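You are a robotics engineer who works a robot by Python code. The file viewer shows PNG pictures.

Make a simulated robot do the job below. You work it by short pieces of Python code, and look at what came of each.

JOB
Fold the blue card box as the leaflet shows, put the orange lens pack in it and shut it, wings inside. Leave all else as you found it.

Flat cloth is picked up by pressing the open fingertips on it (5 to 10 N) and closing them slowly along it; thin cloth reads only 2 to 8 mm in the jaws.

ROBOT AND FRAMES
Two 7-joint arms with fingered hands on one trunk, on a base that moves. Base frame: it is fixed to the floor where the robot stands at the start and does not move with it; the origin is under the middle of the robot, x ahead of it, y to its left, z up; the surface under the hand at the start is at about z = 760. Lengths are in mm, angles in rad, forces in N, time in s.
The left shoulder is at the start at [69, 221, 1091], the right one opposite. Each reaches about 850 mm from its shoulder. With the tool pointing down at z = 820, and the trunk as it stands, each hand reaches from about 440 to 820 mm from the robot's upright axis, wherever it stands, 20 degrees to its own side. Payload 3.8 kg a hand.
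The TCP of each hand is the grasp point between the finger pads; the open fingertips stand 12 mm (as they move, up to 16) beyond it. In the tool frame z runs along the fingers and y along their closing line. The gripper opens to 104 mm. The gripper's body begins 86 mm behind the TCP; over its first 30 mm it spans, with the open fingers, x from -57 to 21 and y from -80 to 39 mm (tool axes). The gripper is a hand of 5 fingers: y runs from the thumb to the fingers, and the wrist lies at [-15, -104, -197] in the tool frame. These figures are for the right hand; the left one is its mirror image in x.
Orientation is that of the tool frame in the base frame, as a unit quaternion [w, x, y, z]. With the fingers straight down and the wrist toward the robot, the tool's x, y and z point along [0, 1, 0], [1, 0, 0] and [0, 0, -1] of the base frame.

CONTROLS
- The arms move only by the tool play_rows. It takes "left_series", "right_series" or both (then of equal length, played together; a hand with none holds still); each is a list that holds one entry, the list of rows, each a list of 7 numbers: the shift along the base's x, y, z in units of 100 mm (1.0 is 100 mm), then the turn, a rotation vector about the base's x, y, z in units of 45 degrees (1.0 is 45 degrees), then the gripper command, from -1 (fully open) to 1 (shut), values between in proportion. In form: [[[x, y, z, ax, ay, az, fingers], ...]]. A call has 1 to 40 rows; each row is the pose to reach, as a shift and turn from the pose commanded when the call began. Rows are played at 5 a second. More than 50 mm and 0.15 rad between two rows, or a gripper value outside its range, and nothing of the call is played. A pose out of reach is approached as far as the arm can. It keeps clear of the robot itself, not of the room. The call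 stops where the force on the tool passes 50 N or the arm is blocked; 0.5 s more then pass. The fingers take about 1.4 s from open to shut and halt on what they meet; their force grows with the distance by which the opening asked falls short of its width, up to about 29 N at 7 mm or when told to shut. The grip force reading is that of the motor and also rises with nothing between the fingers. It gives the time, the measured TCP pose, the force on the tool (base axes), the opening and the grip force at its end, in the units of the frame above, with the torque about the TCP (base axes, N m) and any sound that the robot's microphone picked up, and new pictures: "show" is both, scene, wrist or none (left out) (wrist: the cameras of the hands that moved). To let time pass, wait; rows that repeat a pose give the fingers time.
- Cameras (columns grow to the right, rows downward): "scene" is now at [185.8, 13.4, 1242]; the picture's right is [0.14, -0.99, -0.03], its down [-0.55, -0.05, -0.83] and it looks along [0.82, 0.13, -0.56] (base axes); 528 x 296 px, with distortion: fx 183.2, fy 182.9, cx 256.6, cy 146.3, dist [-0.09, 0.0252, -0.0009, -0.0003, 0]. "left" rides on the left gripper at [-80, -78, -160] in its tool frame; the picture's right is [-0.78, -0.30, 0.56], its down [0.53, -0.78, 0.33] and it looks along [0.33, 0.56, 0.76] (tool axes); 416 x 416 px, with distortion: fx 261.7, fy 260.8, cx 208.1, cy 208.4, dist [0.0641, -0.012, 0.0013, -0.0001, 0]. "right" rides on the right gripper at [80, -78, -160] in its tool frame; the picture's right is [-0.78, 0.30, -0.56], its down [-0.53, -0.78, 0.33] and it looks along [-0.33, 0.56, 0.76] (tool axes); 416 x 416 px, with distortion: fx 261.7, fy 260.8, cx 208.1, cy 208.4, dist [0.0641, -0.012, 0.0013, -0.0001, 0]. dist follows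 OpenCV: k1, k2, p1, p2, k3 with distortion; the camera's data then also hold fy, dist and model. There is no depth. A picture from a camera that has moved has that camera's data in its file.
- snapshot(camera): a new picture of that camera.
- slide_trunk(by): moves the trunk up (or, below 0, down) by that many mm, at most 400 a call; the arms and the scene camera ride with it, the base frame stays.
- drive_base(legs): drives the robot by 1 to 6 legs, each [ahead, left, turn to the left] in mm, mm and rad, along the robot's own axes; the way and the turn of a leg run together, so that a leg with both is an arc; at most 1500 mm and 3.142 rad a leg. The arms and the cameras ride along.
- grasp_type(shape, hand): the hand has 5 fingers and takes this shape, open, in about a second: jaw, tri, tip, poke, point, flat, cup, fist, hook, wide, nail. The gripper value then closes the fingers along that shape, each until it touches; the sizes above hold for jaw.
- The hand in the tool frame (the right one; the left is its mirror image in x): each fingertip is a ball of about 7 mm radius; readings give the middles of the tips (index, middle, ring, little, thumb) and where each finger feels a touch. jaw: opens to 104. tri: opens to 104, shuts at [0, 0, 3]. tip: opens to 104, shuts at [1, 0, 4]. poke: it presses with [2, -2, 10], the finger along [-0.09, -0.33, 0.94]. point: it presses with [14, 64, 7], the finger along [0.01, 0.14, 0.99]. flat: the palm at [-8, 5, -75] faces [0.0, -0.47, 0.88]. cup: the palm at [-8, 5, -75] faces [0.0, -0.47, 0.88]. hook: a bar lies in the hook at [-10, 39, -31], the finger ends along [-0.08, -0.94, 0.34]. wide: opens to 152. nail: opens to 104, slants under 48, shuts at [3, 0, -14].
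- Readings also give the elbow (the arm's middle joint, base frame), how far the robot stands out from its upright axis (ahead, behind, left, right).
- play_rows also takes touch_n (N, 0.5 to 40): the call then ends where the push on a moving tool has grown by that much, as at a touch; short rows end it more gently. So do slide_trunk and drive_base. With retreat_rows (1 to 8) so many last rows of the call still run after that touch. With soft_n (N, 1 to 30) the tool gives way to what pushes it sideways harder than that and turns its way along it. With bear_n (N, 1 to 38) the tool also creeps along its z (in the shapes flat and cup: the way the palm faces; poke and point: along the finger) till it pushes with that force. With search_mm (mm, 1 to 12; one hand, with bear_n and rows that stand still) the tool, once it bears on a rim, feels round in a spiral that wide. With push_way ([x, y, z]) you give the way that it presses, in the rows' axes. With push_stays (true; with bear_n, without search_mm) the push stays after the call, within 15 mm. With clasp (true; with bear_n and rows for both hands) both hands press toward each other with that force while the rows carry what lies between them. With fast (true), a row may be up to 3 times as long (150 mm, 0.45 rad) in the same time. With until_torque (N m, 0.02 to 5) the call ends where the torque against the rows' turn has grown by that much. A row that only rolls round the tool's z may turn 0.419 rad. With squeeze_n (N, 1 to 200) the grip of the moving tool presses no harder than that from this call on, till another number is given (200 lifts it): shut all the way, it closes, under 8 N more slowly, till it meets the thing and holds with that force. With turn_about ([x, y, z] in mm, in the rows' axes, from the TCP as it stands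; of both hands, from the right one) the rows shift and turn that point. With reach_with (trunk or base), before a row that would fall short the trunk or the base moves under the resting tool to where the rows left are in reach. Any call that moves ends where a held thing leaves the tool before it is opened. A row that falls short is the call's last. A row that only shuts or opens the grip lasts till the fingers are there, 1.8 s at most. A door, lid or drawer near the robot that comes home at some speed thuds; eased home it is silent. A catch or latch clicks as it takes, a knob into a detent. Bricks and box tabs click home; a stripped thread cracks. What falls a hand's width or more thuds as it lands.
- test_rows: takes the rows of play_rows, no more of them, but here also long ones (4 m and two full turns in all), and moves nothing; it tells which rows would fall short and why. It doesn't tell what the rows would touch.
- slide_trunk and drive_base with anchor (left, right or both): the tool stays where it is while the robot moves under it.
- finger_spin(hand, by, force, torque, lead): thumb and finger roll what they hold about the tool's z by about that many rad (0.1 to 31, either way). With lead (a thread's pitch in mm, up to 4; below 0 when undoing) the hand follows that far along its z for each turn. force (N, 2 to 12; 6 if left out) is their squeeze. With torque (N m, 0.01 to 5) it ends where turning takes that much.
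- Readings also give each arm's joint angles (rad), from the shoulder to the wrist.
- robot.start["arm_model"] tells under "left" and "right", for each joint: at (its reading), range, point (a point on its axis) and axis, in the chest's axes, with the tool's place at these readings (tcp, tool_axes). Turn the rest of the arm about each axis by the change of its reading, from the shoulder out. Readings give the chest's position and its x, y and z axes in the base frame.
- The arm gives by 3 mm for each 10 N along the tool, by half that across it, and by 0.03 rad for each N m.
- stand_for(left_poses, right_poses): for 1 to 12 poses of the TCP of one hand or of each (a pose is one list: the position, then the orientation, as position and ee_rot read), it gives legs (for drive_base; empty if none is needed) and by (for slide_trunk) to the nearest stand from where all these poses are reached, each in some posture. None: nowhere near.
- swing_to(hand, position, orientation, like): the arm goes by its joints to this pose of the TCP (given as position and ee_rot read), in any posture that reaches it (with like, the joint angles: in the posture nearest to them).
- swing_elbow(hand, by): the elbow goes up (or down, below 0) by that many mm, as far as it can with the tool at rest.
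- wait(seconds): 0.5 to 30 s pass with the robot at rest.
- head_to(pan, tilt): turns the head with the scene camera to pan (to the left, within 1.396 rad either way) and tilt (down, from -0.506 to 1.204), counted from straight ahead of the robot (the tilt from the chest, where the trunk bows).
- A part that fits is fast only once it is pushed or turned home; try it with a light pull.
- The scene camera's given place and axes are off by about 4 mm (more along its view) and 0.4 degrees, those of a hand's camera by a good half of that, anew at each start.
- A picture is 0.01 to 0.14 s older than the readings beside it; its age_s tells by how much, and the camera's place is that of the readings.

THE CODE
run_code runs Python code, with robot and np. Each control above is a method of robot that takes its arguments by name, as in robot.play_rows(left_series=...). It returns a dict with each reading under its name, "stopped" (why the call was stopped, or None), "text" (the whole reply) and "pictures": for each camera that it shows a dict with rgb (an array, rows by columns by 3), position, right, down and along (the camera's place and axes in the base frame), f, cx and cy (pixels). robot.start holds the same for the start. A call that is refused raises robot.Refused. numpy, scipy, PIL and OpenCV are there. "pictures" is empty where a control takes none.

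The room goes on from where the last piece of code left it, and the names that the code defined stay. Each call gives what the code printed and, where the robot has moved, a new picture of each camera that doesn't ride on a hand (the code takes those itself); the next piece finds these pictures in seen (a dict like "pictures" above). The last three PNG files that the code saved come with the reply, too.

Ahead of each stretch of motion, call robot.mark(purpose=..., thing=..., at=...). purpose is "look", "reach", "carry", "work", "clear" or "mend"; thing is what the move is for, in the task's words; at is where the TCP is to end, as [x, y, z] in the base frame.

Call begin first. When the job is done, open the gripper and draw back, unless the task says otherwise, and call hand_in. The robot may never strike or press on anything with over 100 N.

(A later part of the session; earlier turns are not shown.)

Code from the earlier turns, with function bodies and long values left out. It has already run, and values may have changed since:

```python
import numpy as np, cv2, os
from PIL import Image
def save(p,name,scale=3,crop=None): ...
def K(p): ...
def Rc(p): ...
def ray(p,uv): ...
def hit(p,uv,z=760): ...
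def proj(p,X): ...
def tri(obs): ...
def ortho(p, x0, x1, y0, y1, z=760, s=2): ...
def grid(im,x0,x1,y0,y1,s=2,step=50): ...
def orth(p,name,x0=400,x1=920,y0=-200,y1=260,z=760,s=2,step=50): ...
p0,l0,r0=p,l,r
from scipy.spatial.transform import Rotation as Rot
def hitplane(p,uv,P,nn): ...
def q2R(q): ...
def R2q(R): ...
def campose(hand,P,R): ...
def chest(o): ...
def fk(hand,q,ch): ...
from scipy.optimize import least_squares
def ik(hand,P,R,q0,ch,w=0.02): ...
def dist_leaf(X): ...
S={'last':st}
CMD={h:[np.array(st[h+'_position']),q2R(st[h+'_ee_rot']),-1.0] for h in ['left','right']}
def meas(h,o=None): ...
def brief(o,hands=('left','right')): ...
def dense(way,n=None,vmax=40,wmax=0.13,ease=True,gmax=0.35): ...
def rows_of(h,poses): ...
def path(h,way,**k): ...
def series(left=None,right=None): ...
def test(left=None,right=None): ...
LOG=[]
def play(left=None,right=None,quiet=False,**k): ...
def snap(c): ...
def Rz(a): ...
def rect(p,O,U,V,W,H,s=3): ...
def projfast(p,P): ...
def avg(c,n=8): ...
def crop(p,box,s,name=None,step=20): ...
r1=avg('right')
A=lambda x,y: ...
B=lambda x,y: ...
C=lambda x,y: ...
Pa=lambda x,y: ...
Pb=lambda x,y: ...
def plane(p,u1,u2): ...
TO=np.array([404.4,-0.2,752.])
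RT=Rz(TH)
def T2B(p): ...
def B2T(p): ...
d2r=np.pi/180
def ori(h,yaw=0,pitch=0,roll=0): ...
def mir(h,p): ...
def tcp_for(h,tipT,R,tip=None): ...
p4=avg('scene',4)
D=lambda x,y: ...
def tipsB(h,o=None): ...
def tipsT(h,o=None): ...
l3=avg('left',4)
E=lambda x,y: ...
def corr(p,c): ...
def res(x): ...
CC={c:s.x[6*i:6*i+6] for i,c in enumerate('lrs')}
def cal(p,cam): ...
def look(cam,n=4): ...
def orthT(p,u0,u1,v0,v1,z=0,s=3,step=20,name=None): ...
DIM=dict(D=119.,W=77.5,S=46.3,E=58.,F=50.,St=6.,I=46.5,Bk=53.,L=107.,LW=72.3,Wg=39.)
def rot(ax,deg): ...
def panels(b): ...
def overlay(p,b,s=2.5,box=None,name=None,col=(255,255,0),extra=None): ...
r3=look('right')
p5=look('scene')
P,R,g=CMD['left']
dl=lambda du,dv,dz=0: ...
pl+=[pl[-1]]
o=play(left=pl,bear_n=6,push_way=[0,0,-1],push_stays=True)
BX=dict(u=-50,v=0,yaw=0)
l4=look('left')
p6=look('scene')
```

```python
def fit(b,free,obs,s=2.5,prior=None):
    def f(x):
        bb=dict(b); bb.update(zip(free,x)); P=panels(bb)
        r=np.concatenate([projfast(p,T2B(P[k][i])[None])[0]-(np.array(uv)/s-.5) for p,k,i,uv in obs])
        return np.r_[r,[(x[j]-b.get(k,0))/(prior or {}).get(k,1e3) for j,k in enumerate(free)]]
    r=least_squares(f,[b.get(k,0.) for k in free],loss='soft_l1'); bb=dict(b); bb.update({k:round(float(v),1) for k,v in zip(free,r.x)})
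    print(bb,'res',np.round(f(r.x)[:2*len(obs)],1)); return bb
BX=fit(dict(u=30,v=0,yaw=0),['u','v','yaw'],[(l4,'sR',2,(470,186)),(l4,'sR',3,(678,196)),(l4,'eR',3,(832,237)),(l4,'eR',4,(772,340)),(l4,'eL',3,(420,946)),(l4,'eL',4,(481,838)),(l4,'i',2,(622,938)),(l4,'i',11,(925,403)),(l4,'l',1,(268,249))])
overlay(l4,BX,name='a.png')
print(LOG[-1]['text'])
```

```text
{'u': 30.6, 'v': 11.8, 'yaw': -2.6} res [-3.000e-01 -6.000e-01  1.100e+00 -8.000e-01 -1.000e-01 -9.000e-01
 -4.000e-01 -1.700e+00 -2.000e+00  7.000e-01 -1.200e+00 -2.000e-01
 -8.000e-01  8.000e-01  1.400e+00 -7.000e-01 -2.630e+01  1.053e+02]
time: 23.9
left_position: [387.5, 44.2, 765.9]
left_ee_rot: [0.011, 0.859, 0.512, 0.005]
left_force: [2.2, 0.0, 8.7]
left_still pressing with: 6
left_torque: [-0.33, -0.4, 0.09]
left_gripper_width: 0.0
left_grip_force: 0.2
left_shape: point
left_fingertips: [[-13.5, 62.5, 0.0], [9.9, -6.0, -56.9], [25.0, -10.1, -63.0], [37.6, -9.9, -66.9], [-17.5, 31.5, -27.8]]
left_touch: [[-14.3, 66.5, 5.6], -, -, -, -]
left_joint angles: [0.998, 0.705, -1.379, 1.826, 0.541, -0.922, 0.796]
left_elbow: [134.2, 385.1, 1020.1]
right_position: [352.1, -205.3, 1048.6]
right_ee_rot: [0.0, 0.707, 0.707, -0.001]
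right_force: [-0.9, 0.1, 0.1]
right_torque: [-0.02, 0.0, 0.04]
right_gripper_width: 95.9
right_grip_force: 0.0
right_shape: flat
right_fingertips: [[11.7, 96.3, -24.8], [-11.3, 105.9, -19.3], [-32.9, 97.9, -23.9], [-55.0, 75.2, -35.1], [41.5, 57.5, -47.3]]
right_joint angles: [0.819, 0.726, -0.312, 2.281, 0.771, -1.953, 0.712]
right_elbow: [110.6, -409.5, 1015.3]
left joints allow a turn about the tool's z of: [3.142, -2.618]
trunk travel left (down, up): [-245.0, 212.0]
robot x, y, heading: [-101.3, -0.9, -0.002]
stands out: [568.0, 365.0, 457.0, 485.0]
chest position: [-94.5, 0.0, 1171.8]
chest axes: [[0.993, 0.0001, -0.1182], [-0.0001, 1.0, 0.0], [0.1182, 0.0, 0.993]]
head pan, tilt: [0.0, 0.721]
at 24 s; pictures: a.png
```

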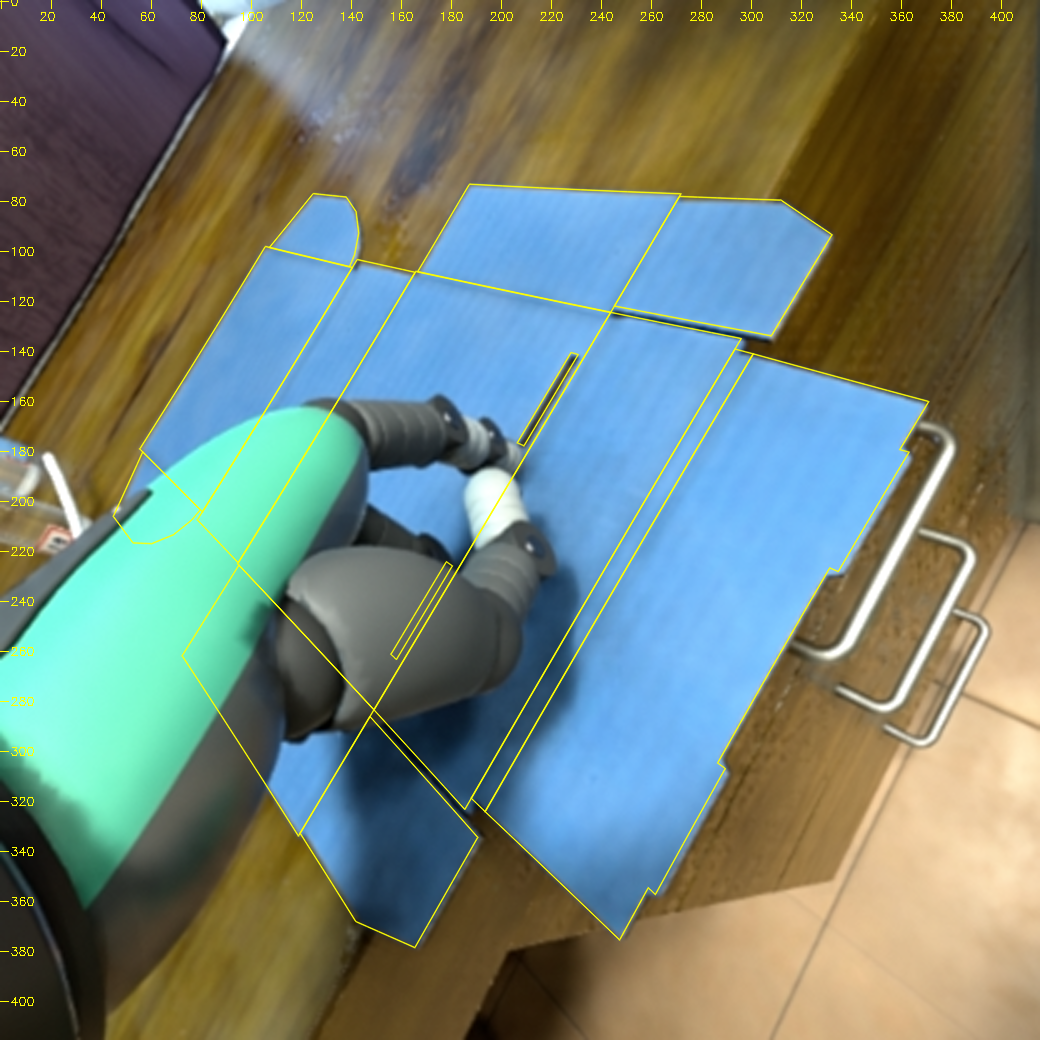

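```python
FT=np.array([-11.3,105.9,-19.3])   # middle fingertip, flat
def boxT(p,b=None):
    b=b or BX; return rot([0,0,1],b['yaw'])@np.array(p,float)+[b['u'],b['v'],0]
Rl=ori('left',50,-22,0)
tipL=boxT((85,0,9))
P1=tcp_for('left',tipL+[0,0,32],Rl,FT); P2=tcp_for('left',tipL+[0,0,-4],Rl,FT)
P,R,g=CMD['left']
pl=path('left',[(P+[0,0,15],R,g),(P1,Rl,g)],vmax=30)
t=test(left=pl+[(P2,Rl,g),(P2+dl(-40,0),Rl,g),(P2+dl(-82,0),Rl,g)])
if 'every row' in t['text']:
    robot.mark(purpose='mend',thing='blue card box',at=list(P2+[0,0,4]))
    o=play(left=pl)
    o=robot.grasp_type(shape='flat',hand='left'); S['last']=o; print(tipsT('left'))
    o=play(left=[(P1+(P2-P1)*a,Rl,g) for a in np.linspace(0,1,8)[1:]],touch_n=2.5); print(tipsT('left'),o['left_fingertips'])
    l5=look('left'); overlay(l5,BX,name='a.png')
```

```text
every row is in reach
left fingertips at the last pose, as now bent (base frame): [[383.0, 27.0, 758.0], [370.0, 73.0, 839.0], [381.0, 84.0, 845.0], [390.0, 92.0, 849.0], [367.0, 37.0, 796.0]]
t 25.6 stopped None {}
  left [434.9, 86.6, 819.2] [-0.187, 0.903, 0.38, -0.078] F [-0.4, -0.3, 0.1] T [-0.03, 0.04, 0.01] w 0.0 g 0.0 elb [195.3, 337.9, 1068.3]
   > left joints allow a turn about the tool's z of: [1.047, -2.094]
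[[ 88.1   1.4  40.7]
 [105.7  14.8  31.1]
 [117.5  35.   37.9]
 [127.5  60.9  58.9]
 [ 49.2   0.3  79. ]]
(cmd reset to measured) left
t 28.5 stopped stopped in row 7 (left hand): the force on the tool changed by as much as was asked; the commanded pose now lies on the row's line, as far along as the tool got {}
  left [433.7, 85.5, 792.9] [-0.184, 0.903, 0.381, -0.077] F [0.1, 0.3, 1.5] T [-0.08, -0.13, 0.04] w 96.2 g 0.0 elb [192.8, 333.7, 1057.7]
   > left_touch: [-, [11.8, 109.7, -14.0], -, -, -]
   > left joints allow a turn about the tool's z of: [1.047, -2.094]
   > stopped in row 7 (left hand): the force on the tool changed by as much as was asked; the commanded pose now lies on the row's line, as far along as the tool got
[[ 91.3  -1.1  18.5]
 [113.6   8.4  10. ]
 [127.   26.1  16.8]
 [134.6  52.9  37.1]
 [ 52.6   1.7  54.2]] [[-12.2, 95.7, -25.0], [11.0, 105.4, -19.9], [32.6, 98.1, -24.1], [55.6, 75.6, -36.6], [-40.2, 57.0, -47.4]]
at 28 s; pictures: scene, a.png
```

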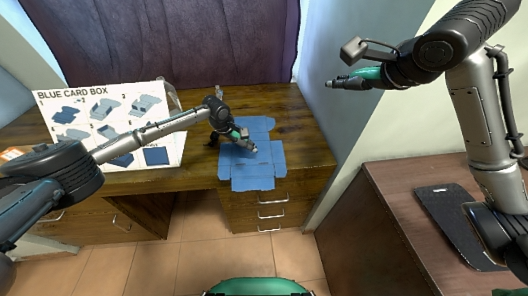

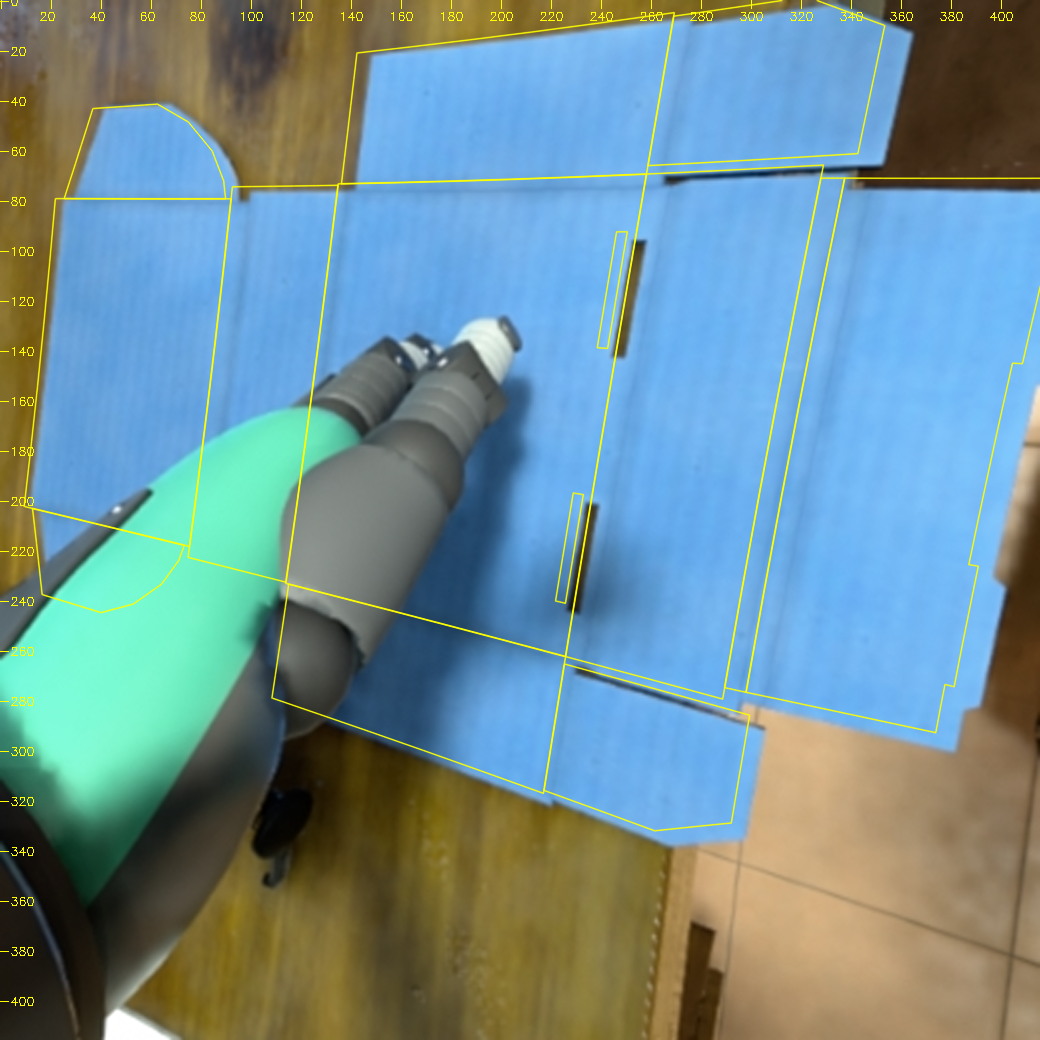

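```python
BX=fit(BX,['u','v','yaw'],[(l5,'sR',2,(371,56)),(l5,'eR',4,(882,165)),(l5,'eR',3,(912,33)),(l5,'eL',3,(745,839)),(l5,'eL',4,(765,728)),(l5,'i',2,(954,751)),(l5,'l',1,(64,202)),(l5,'slotR',2,(633,240)),(l5,'slotL',3,(579,614))])
def shift(a,b,box):
    x0,y0,x1,y1=box; ga=cv2.cvtColor(a['rgb'],cv2.COLOR_RGB2GRAY); gb=cv2.cvtColor(b['rgb'],cv2.COLOR_RGB2GRAY)
    m=cv2.matchTemplate(gb,ga[y0:y1,x0:x1],cv2.TM_CCOEFF_NORMED); _,v,_,l_=cv2.minMaxLoc(m); return l_[0]-x0,l_[1]-y0,round(v,2)
P,R,g=CMD['left']; need=-50-BX['u']
robot.mark(purpose='carry',thing='blue card box',at=list(P+dl(need,0)))
pl=[(P+dl(d,0),R,g) for d in (0,0,-3,-9,-17,-25)]
o=play(left=pl,bear_n=5,push_way=[0,0,-1],push_stays=True); print(tipsT('left')[1])
l6=look('left',1); sh=shift(l5,l6,(238,88,275,150)); print(sh)
if abs(sh[0])<5:
    P,R,g=CMD['left']; rest=need+25+sh[0]*-0.8*0
    pl=[(P+dl(rest*a,0),R,g) for a in (.1,.3,.55,.8,.95,1,1)]
    o=play(left=pl,bear_n=6,push_way=[0,0,-1],push_stays=True); print(tipsT('left')[1])
    BX['u']=-50
l6=look('left'); overlay(l6,BX,name='a.png')
```

```text
{'u': 25.3, 'v': 14.4, 'yaw': -3.3} res [ 3.000e-01 -7.000e-01 -1.000e-01 -6.000e-01 -3.000e-01  4.000e-01
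 -2.000e-01 -3.000e-01 -3.000e-01  7.000e-01  1.000e-01  2.000e-01
  5.340e+01  1.389e+02  4.000e-01 -3.000e-01 -5.000e-01 -3.000e-01]
(cmd reset to measured) left
t 30.2 stopped None {}
  left [410.0, 82.9, 790.3] [-0.182, 0.903, 0.381, -0.074] F [1.4, -0.4, 3.1] T [-0.23, -0.31, 0.07] w 96.2 g 0.1 elb [183.1, 347.0, 1052.6]
   > left_touch: [-, [10.7, 109.1, -15.7], -, -, -]
   > left joints allow a turn about the tool's z of: [1.222, -2.269]
[90.4  7.3  9.3]
(-5, 0, 0.99)
at 30 s; pictures: scene, a.png
```

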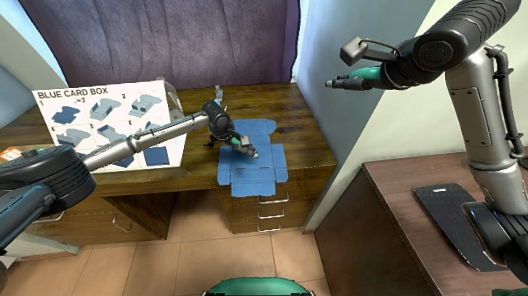

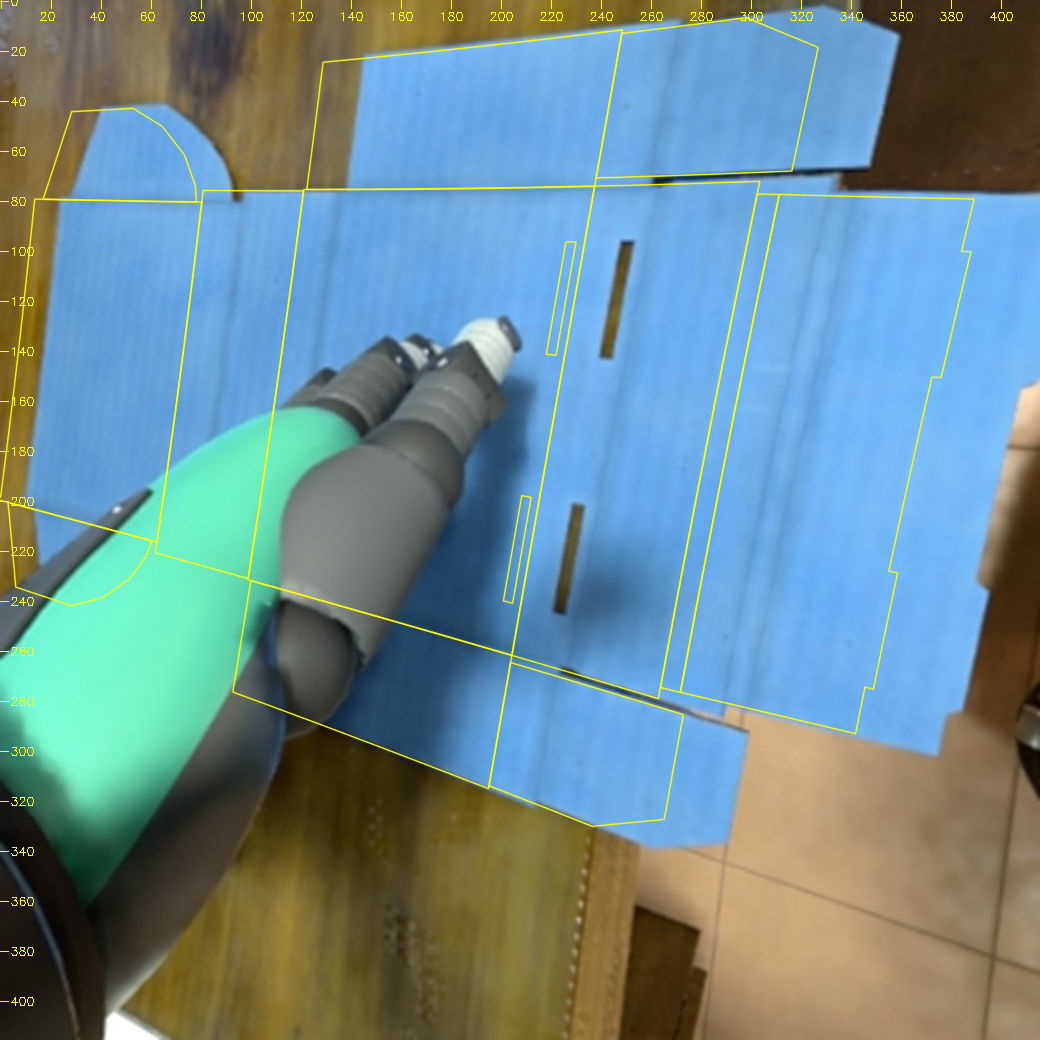

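```python
P,R,g=CMD['left']; rest=-56
pl=[(P+dl(rest*a,0),R,g) for a in (.06,.2,.38,.56,.74,.9,1,1,1)]
o=play(left=pl,bear_n=6,push_way=[0,0,-1],push_stays=True); print(tipsT('left'),o['left_fingertips'])
BX['u']=-50
l6=look('left'); overlay(l6,BX,name='a.png')
```

```text
(cmd reset to measured) left
t 32.2 stopped None {}
  left [354.9, 76.8, 789.6] [-0.176, 0.904, 0.384, -0.07] F [1.8, 0.9, 6.6] T [-0.38, -0.6, 0.18] w 96.2 g 0.0 elb [163.4, 372.3, 1048.6]
   > left_mean force: [1.8, 0.93, 6.12]
   > left_touch: [-, [11.3, 107.9, -15.0], -, -, -]
   > right_mean force: [0.12, 0.03, 0.34]
   > left joints allow a turn about the tool's z of: [1.745, -2.793]
[[ 12.5  -1.3  17.1]
 [ 35.5   7.4   8.8]
 [ 48.2  25.9  15.8]
 [ 55.3  53.   35.9]
 [-26.9   1.8  52.1]] [[-12.2, 95.7, -25.0], [10.9, 106.3, -20.1], [32.6, 98.1, -24.1], [55.6, 75.6, -36.6], [-40.2, 57.0, -47.4]]
at 32 s; pictures: scene, a.png
```

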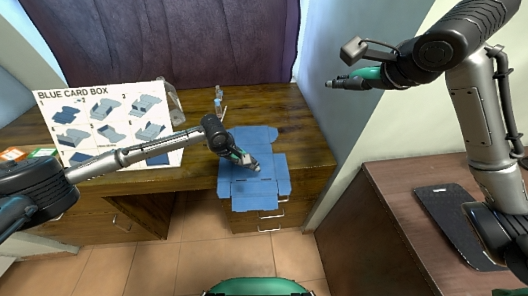

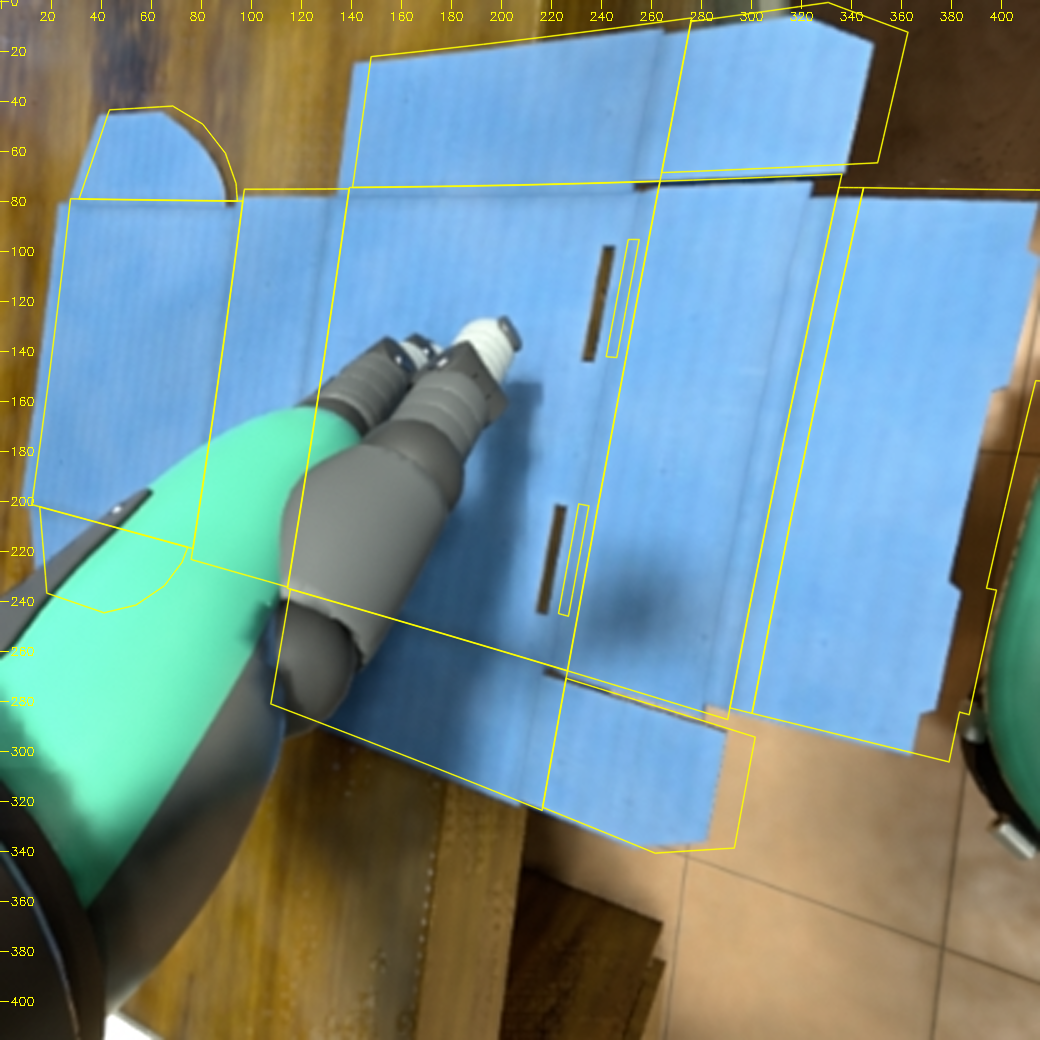

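```python
BX=fit(BX,['u','v','yaw'],[(l6,'sR',2,(354,64)),(l6,'eR',4,(845,172)),(l6,'eR',3,(874,44)),(l6,'eL',3,(706,839)),(l6,'eL',4,(727,730)),(l6,'i',2,(911,755)),(l6,'l',2,(59,203)),(l6,'slotR',3,(615,246)),(l6,'slotL',3,(547,614))])
def chain(pts,rs,step=6):
    out=[]
    for a,b,ra,rb in zip(pts[:-1],pts[1:],rs[:-1],rs[1:]):
        a=np.array(a,float);b=np.array(b,float);n=max(2,int(np.linalg.norm(b-a)/max(step*0.6,min(ra,rb)*0.6))+1)
        out+=[[*(a+(b-a)*t),ra+(rb-ra)*t] for t in np.linspace(0,1,n)]
    return np.array(out)
MCP=dict(i=(8,20,-65),m=(-10,25,-63),r=(-27,20,-66),l=(-43,10,-70))
BODY={'palm':np.vstack([chain([(3,-40,-112),(6,15,-70)],[19,14]),chain([(-16,-42,-114),(-17,17,-70)],[19,14]),chain([(-36,-42,-114),(-42,6,-73)],[19,14])]),
 'wrist':np.vstack([chain([(-15,-66,-145),(-15,-104,-197)],[36,40]),chain([(-40,-104,-197),(10,-104,-197)],[42,42])]),
 'cam':np.vstack([chain([(84,-85,-170),(84,-85,-171)],[30,30]),chain([(80,-85,-170),(10,-85,-170)],[12,12])])}
def handmodel(shape,w=None):
    m=dict(BODY)
    if shape=='flat':
        for k,t in zip('imrl',[(12,96,-25),(-11.3,106,-19.5),(-32.8,98,-24),(-55,75,-36)]):
            a=np.array(MCP[k],float);t=np.array(t,float); m[k]=chain([a,a+(t-a)*.5,a+(t-a)*.8,t],[10.5,9,8,7])
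        m['t']=chain([(16,-28,-95),(26,-5,-82),(32,15,-70),(38,40,-56),(41.5,57.5,-47.3)],[14,16,11,9.5,7])
    elif shape=='point':
        m['i']=chain([MCP['i'],(12,54,-36),(13,60,-15),(13.8,62.5,.3)],[10.5,9,8,7])
        m['m']=chain([MCP['m'],(-10,12,-22),(-10,-8,-36),(-10,-6,-57)],[10.5,9,8,7])
        m['r']=chain([MCP['r'],(-26,8,-27),(-25,-12,-42),(-25,-10,-63)],[10.5,9,8,7])
        m['l']=chain([MCP['l'],(-40,2,-36),(-38,-12,-48),(-37,-10,-66)],[10,8.5,8,7])
        m['t']=chain([(10,-28,-95),(13,-22,-72),(14,-13,-46),(16,11,-25),(18,31,-27.5)],[14,16,11,9.5,7])
    elif shape=='jaw':
        a=1-w/104.; y=7+w/2
        for k,x,dz in (('i',6,0),('m',-11,1),('r',-28,-4),('l',-43,-20)):
            zt=3.5+dz+4*a*(1-a)*3
            m[k]=chain([MCP[k],(x,55-a*27,-32+a*10+dz*.6),(x,y+a*9,zt-16+a*3),(x,y,zt)],[10.5,9,8,7])
        zt=2+4*a*(1-a)*3
        m['t']=chain([(8,-28,-95),(6,-31+a*5,-78),(2,-39+a*17,-50+a*2),(0,-49+a*34,zt-19-a*2),(0,-y,zt)],[14,16,11,9.5,7])
    return m
def spheres(h,P,R,shape,w=None):
    return {k:np.c_[B2T(P+R.apply(mir(h,v[:,:3]))),v[:,3]] for k,v in handmodel(shape,w).items()}
def d_box(S_,lo,hi):
    d=np.maximum(np.maximum(np.array(lo)-S_[:,:3],S_[:,:3]-np.array(hi)),0); return (np.linalg.norm(d,axis=1)-S_[:,3]).min()
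def d_poly(S_,P):
    n=np.cross(P[1]-P[0],P[2]-P[1]); n/=np.linalg.norm(n); X=S_[:,:3]; h=(X-P[0])@n
    ins=np.ones(len(X),bool); de=np.full(len(X),1e9); c=P.mean(0)
    for a,b in zip(P,np.roll(P,-1,0)):
        e_=b-a; L2=e_@e_
        if L2<9: continue
        t=np.clip((X-a)@e_/L2,0,1); de=np.minimum(de,np.linalg.norm(X-a-t[:,None]*e_,axis=1))
        m_=np.cross(n,e_); m_*=np.sign((c-a)@m_); ins&=(X-a)@m_>=-2*np.sqrt(L2)*(len(P)>8)
    return (np.where(ins,np.abs(h),de)-S_[:,3]-1).min()
ROOM={'table':((-3,-300,-700),(650,1200,0)),'wall':((-25,-2000,-700),(700,-300,1500)),'cab':((-460,-2000,-700),(-25,-365,40)),'pump':((125,135,0),(385,215,40))}
def clear(h,P,R,shape,b=None,other=None,w=None,lim=12):
    sp=spheres(h,P,R,shape,w); out=[]
    for k,S_ in sp.items():
        for n_,(lo,hi) in ROOM.items():
            d=d_box(S_,lo,hi)
            if d<lim: out.append((round(d,1),k,n_))
        if b:
            for n_,Pn in panels(b).items():
                if n_.startswith('slot'): continue
                d=d_poly(S_,Pn)
                if d<lim*.5: out.append((round(d,1),k,n_))
        if other:
            for k2,S2 in other.items():
                d=(np.linalg.norm(S_[:,None,:3]-S2[None,:,:3],axis=2)-S_[:,None,3]-S2[None,:,3]).min()
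                if d<lim*2: out.append((round(d,1),k,'other_'+k2))
    return ' '.join(f'{k}-{n_}:{d}' for d,k,n_ in sorted(out)[:7])
def side_path(h,b,thmax,u0=20,u1=42,tilt=48,gam=25):
    s=-1 if h=='right' else 1
    Rb=Rz(b['yaw']*d2r)*ori(h,90,tilt-62,0); n=Rb.apply([0,-.47,.88]); n/=np.linalg.norm(n)
    R=min([Rot.from_rotvec(n*sg*gam*d2r)*Rb for sg in (1,-1)],key=lambda r:RT.inv().apply(r.apply([0,-104,-197]))[0])
    W=[(u0,70,35,0),(u0,66,-1,0),(u0,52,-13,0),(u0,39,-23,0),(u0,37,-14,6),(u0,35,-2,22),(u0,30,13,40)]
    for th in list(np.arange(58,thmax-6,17))+[thmax]:
        r=33; c,sn=np.cos(th*d2r),np.sin(th*d2r)
        W.append((u0+(u1-u0)*min(1,(th-40)/45),r*c+8*sn,1+r*sn-8*c,th))
    return [(tcp_for(h,boxT((u,s*(77.5+rho),z),b),R,FT),R,-1) for u,rho,z,th in W],[w[3] for w in W]
ps,ths=side_path('right',BX,110)
oth=spheres('left',*meas('left'),'flat')
for (P,R,g),th in zip(ps,ths): print(th,B2T(P).round(),clear('right',P,R,'flat',dict(BX,sR=th),oth))
print(B2T(ps[3][0]+ps[3][1].apply([-15,-104,-197])))
app=path('right',[(ps[0][0]+[-30,0,90],ps[0][1],-1),ps[0]])
print(len(app)); t=test(right=app+ps[1:])
```

```text
{'u': -42.3, 'v': 15.2, 'yaw': -3.4} res [ 2.000e-01 -1.100e+00 -1.000e-01 -9.000e-01  0.000e+00 -9.000e-01
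 -3.000e-01  1.000e+00 -5.000e-01  1.100e+00  2.000e-01  6.000e-01
 -1.510e+01  1.201e+02  0.000e+00 -1.000e+00 -5.000e-01  1.000e-01]
0 [ -83. -228.   33.] 
0 [ -82. -224.   -3.] r-table:10.0
0 [ -82. -210.  -15.] r-table:5.2
0 [ -81. -197.  -25.] m-sR:3.8 r-table:4.4 i-eR:4.5 l-table:4.5 r-sR:4.6
6 [ -81. -195.  -16.] m-sR:-0.4 i-eR:0.3 r-sR:0.4 m-eR:4.3 r-table:4.3
22 [ -81. -193.   -4.] m-sR:0.8 i-eR:1.3 r-sR:1.6 m-eR:5.1 r-table:8.0
40 [ -80. -188.   11.] m-sR:0.6 i-eR:0.7 r-sR:1.5 i-sR:3.7 m-eR:5.8
58 [ -71. -183.   23.] i-sR:0.1 m-sR:0.1 i-eR:0.5 r-sR:5.0
75 [ -62. -176.   29.] m-sR:-0.1 i-sR:0.1 i-eR:5.8
92 [ -57. -167.   33.] m-sR:-0.2 i-sR:0.1
110 [ -56. -156.   33.] m-sR:-0.3 i-sR:0.2
[-147.81313193 -238.63601237  184.35904572]
14
every row is in reach
right fingertips at the last pose, as now bent (base frame): [[380.0, -62.0, 796.0], [406.0, -61.0, 795.0], [422.0, -73.0, 808.0], [432.0, -97.0, 830.0], [336.0, -85.0, 816.0]]
at 32 s; pictures: scene
```

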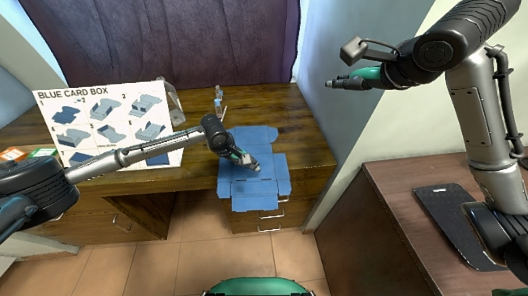

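```python
def sync(*hs):
    for h in hs: CMD[h]=[*meas(h),CMD[h][2]]
def smooth(h,way,step=8,wmax=0.1): return path(h,way,vmax=step,wmax=wmax)
ps,ths=side_path('right',BX,110,u0=17)
sync('right')
app=path('right',[(ps[0][0]+[-35,0,90],ps[0][1],-1),ps[0]])
print([clear('right',P,R,'flat',BX,oth,lim=25) for P,R,g in app])
robot.mark(purpose='reach',thing='right side wall of the blue card box',at=list(ps[3][0]))
o=play(right=app); print('err',(meas('right')[0]-ps[0][0]).round(1),tipsT('right'))
sync('right')
r4=look('right'); overlay(r4,BX,name='a.png')
```

```text
['', '', '', '', '', '', '', '', '', '', '', '', '', '']
t 35.5 stopped None {}
  right [344.1, -237.3, 794.8] [0.129, 0.154, 0.973, -0.117] F [0.2, 0.1, -0.1] T [-0.03, 0.05, -0.03] w 95.9 g 0.1 elb [-1.2, -453.5, 1004.9]
   > left_touch: [-, [10.5, 108.1, -14.8], -, -, -]
   > right joints allow a turn about the tool's z of: [2.443, -3.142]
err [ 0.5 -1.1  1.4] [[ -59.1 -132.7   36.7]
 [ -33.7 -134.2   36.3]
 [ -18.8 -147.8   48.3]
 [ -11.  -172.8   69.4]
 [-106.2 -149.6   56.5]]
at 36 s; pictures: scene, a.png
```

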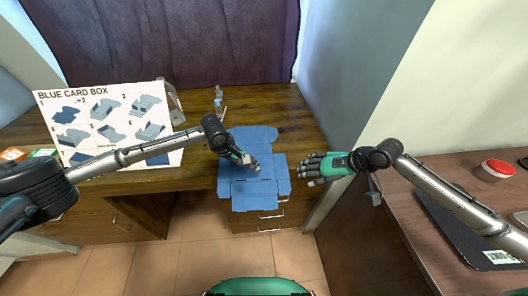

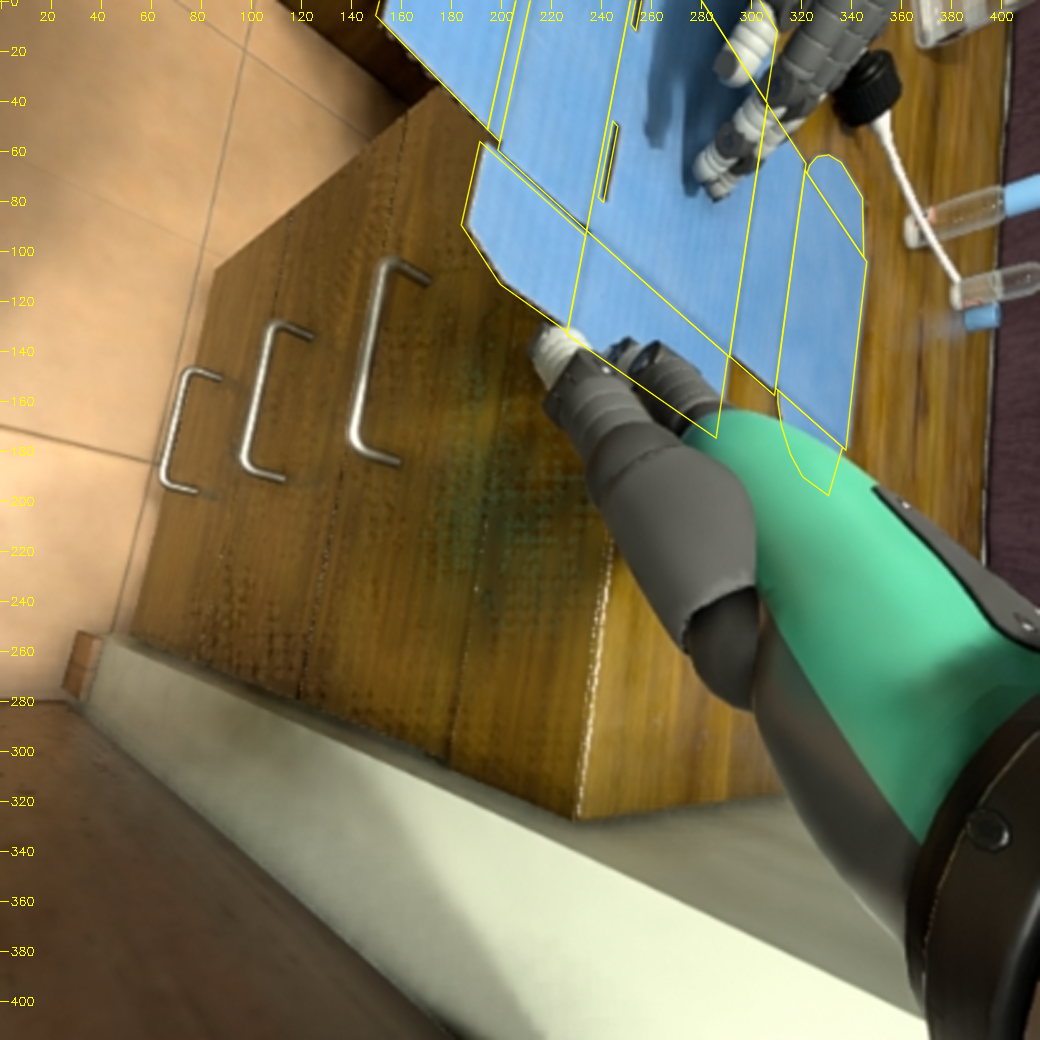

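```python
robot.mark(purpose='work',thing='right side wall of the blue card box',at=list(ps[-1][0]))
pr=smooth('right',ps[1:],step=8); print(len(pr))
o=play(right=pr); print(tipsT('right'))
l7=look('left'); r5=look('right'); overlay(l7,dict(BX,sR=110),name='a.png'); overlay(r5,dict(BX,sR=110),name='b.png')
```

```text
22
t 40.7 stopped None {}
  right [364.0, -159.8, 791.7] [0.127, 0.153, 0.973, -0.116] F [0.6, -1.1, -0.9] T [-0.06, 0.04, -0.04] w 0.0 g 0.0 elb [40.9, -407.3, 963.1]
   > left_touch: [-, [8.9, 110.0, -19.5], -, -, -]
   > right_touch: [-, [-7.4, 114.9, -22.3], -, -, -]
   > right joints allow a turn about the tool's z of: [2.618, -3.142]
[[-31.5 -59.9  31.9]
 [ -4.4 -57.1  35.8]
 [  9.2 -72.8  45.2]
 [ 17.1 -97.8  66.2]
 [-78.2 -74.8  53.7]]
at 41 s; pictures: scene, a.png, b.png
```

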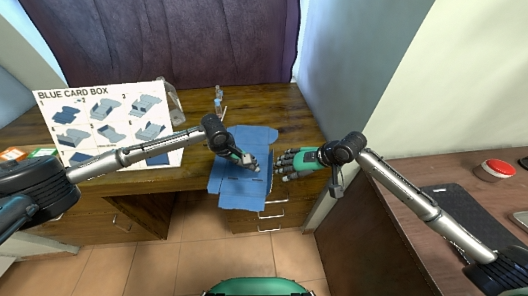

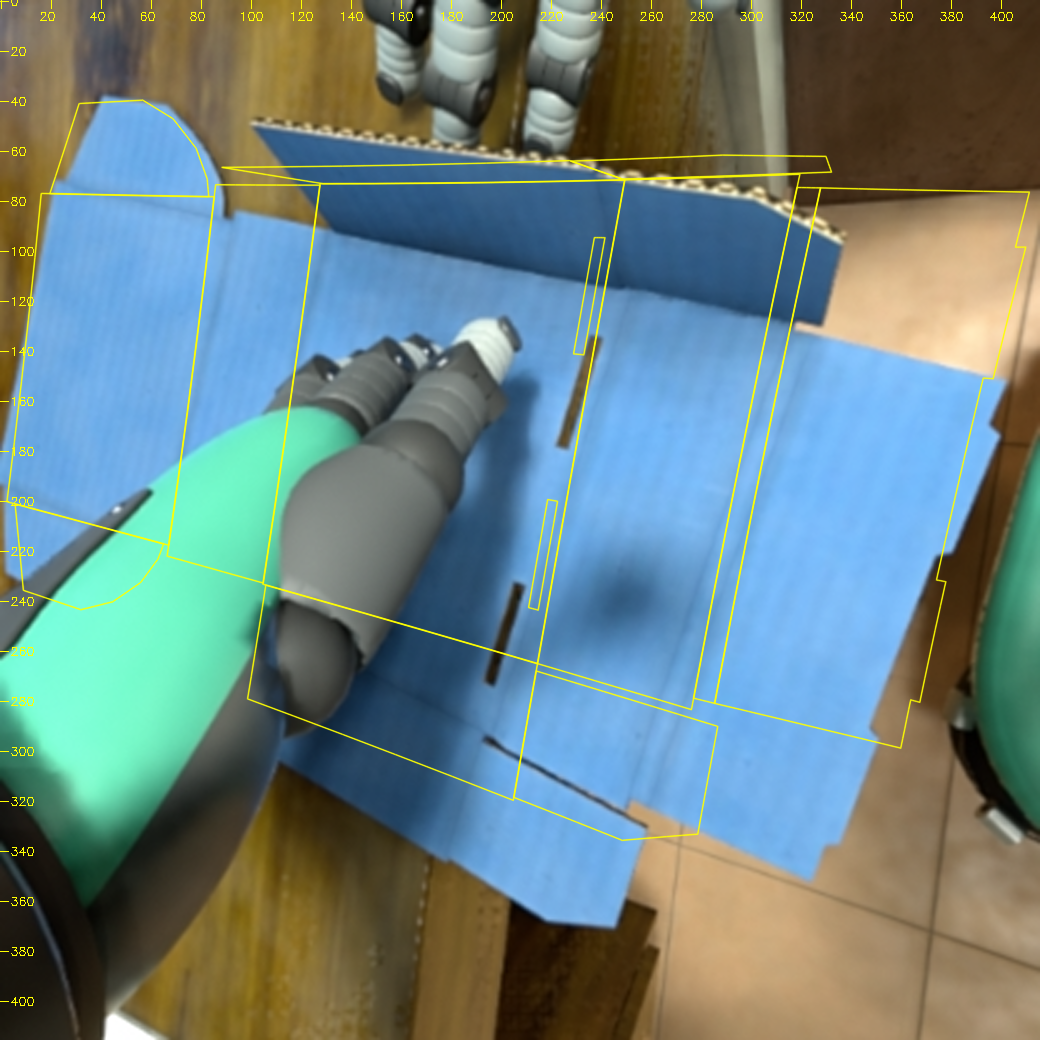

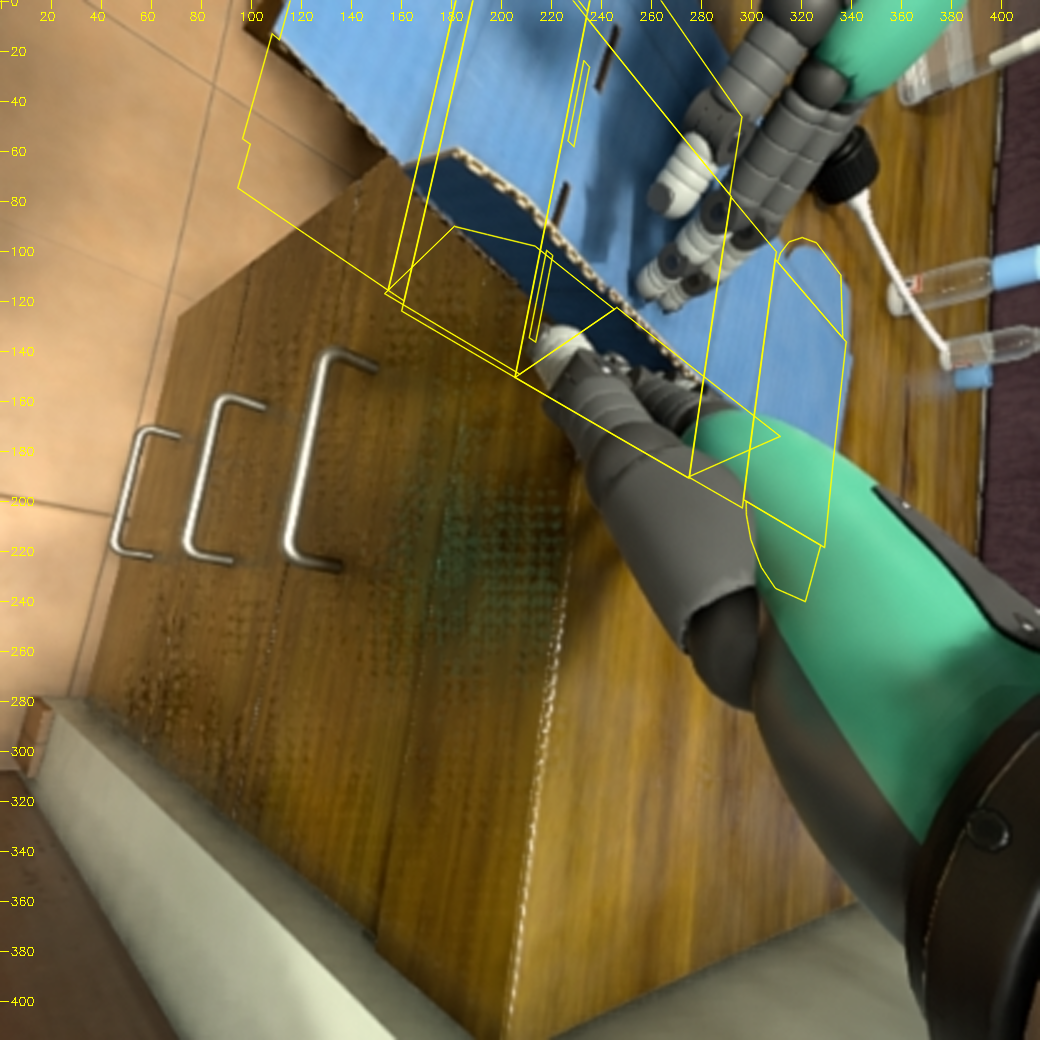

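```python
print(o['text']); print(tipsT('left'))
BX=fit(dict(BX,sR=80,eR=0),['u','v','yaw','sR','eR','roll','tilt'],[(l7,'sR',2,(252,121)),(l7,'sR',1,(331,232)),(l7,'eR',4,(823,325)),(l7,'eR',3,(843,238)),(l7,'eL',3,(614,927)),(l7,'eL',4,(648,826)),(l7,'i',2,(812,881)),(l7,'i',11,(1007,382)),(l7,'l',1,(55,180)),(l7,'slotR',3,(602,338)),(l7,'slotL',3,(495,686)),(r5,'eR',3,(456,150)),(r5,'eR',4,(399,165))])
overlay(l7,BX,name='a.png'); overlay(r5,BX,name='b.png')
```

```text
time: 40.7
left_position: [353.6, 76.6, 788.8]
left_ee_rot: [-0.183, 0.903, 0.381, -0.076]
left_force: [-1.0, 1.6, 4.4]
left_still pressing with: 6
left_torque: [-0.25, -0.3, 0.11]
left_gripper_width: 96.2
left_grip_force: 0.0
left_shape: flat
left_fingertips: [[-12.2, 95.7, -25.0], [8.5, 107.2, -23.1], [32.6, 98.1, -24.1], [55.6, 75.6, -36.6], [-40.2, 57.0, -47.4]]
left_touch: [-, [8.9, 110.0, -19.5], -, -, -]
left_joint angles: [1.175, 0.639, -1.395, 1.716, 1.07, -1.258, 0.3]
left_elbow: [167.4, 372.1, 1048.7]
right_position: [364.0, -159.8, 791.7]
right_ee_rot: [0.127, 0.153, 0.973, -0.116]
right_force: [0.6, -1.1, -0.9]
right_torque: [-0.06, 0.04, -0.04]
right_gripper_width: 0.0
right_grip_force: 0.0
right_shape: flat
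right_fingertips: [[11.7, 94.6, -22.5], [-12.5, 107.8, -22.0], [-32.9, 97.9, -23.9], [-55.0, 75.2, -35.1], [41.5, 57.5, -47.3]]
right_touch: [-, [-7.4, 114.9, -22.3], -, -, -]
right_joint angles: [0.457, 0.749, -0.607, 1.963, 0.834, -1.22, -0.635]
right_elbow: [40.9, -407.3, 963.1]
right joints allow a turn about the tool's z of: [2.618, -3.142]
trunk travel left (down, up): [-245.0, 212.0]
robot x, y, heading: [-101.3, -0.9, -0.002]
stands out: [561.0, 365.0, 442.0, 487.0]
chest position: [-95.7, 0.2, 1171.9]
chest axes: [[0.993, 0.0002, -0.1184], [-0.0001, 1.0, 0.0001], [0.1184, -0.0001, 0.993]]
head pan, tilt: [0.0, 0.721]
[[ 10.7  -1.4  14.6]
 [ 33.    4.2   8.5]
 [ 46.4  25.7  13. ]
 [ 54.   52.6  33.3]
 [-28.1   1.5  50.2]]
{'u': -36.9, 'v': 45.1, 'yaw': -10.9, 'sR': 71.4, 'eR': 3.4, 'roll': 0.3, 'tilt': 0.5} res [-1.000e+00 -2.700e+00  6.000e-01 -2.300e+00 -8.000e-01 -4.000e-01
 -1.000e-01  4.000e-01  2.000e-01  3.000e-01 -6.000e-01  1.600e+00
  1.000e-01  7.000e-01 -2.000e-01 -2.000e+00  3.530e+01  1.506e+02
 -7.000e-01 -5.000e-01 -1.200e+00  3.000e-01 -3.100e+00 -6.000e-01
 -5.000e-01  2.000e-01]
at 41 s; pictures: a.png, b.png
```

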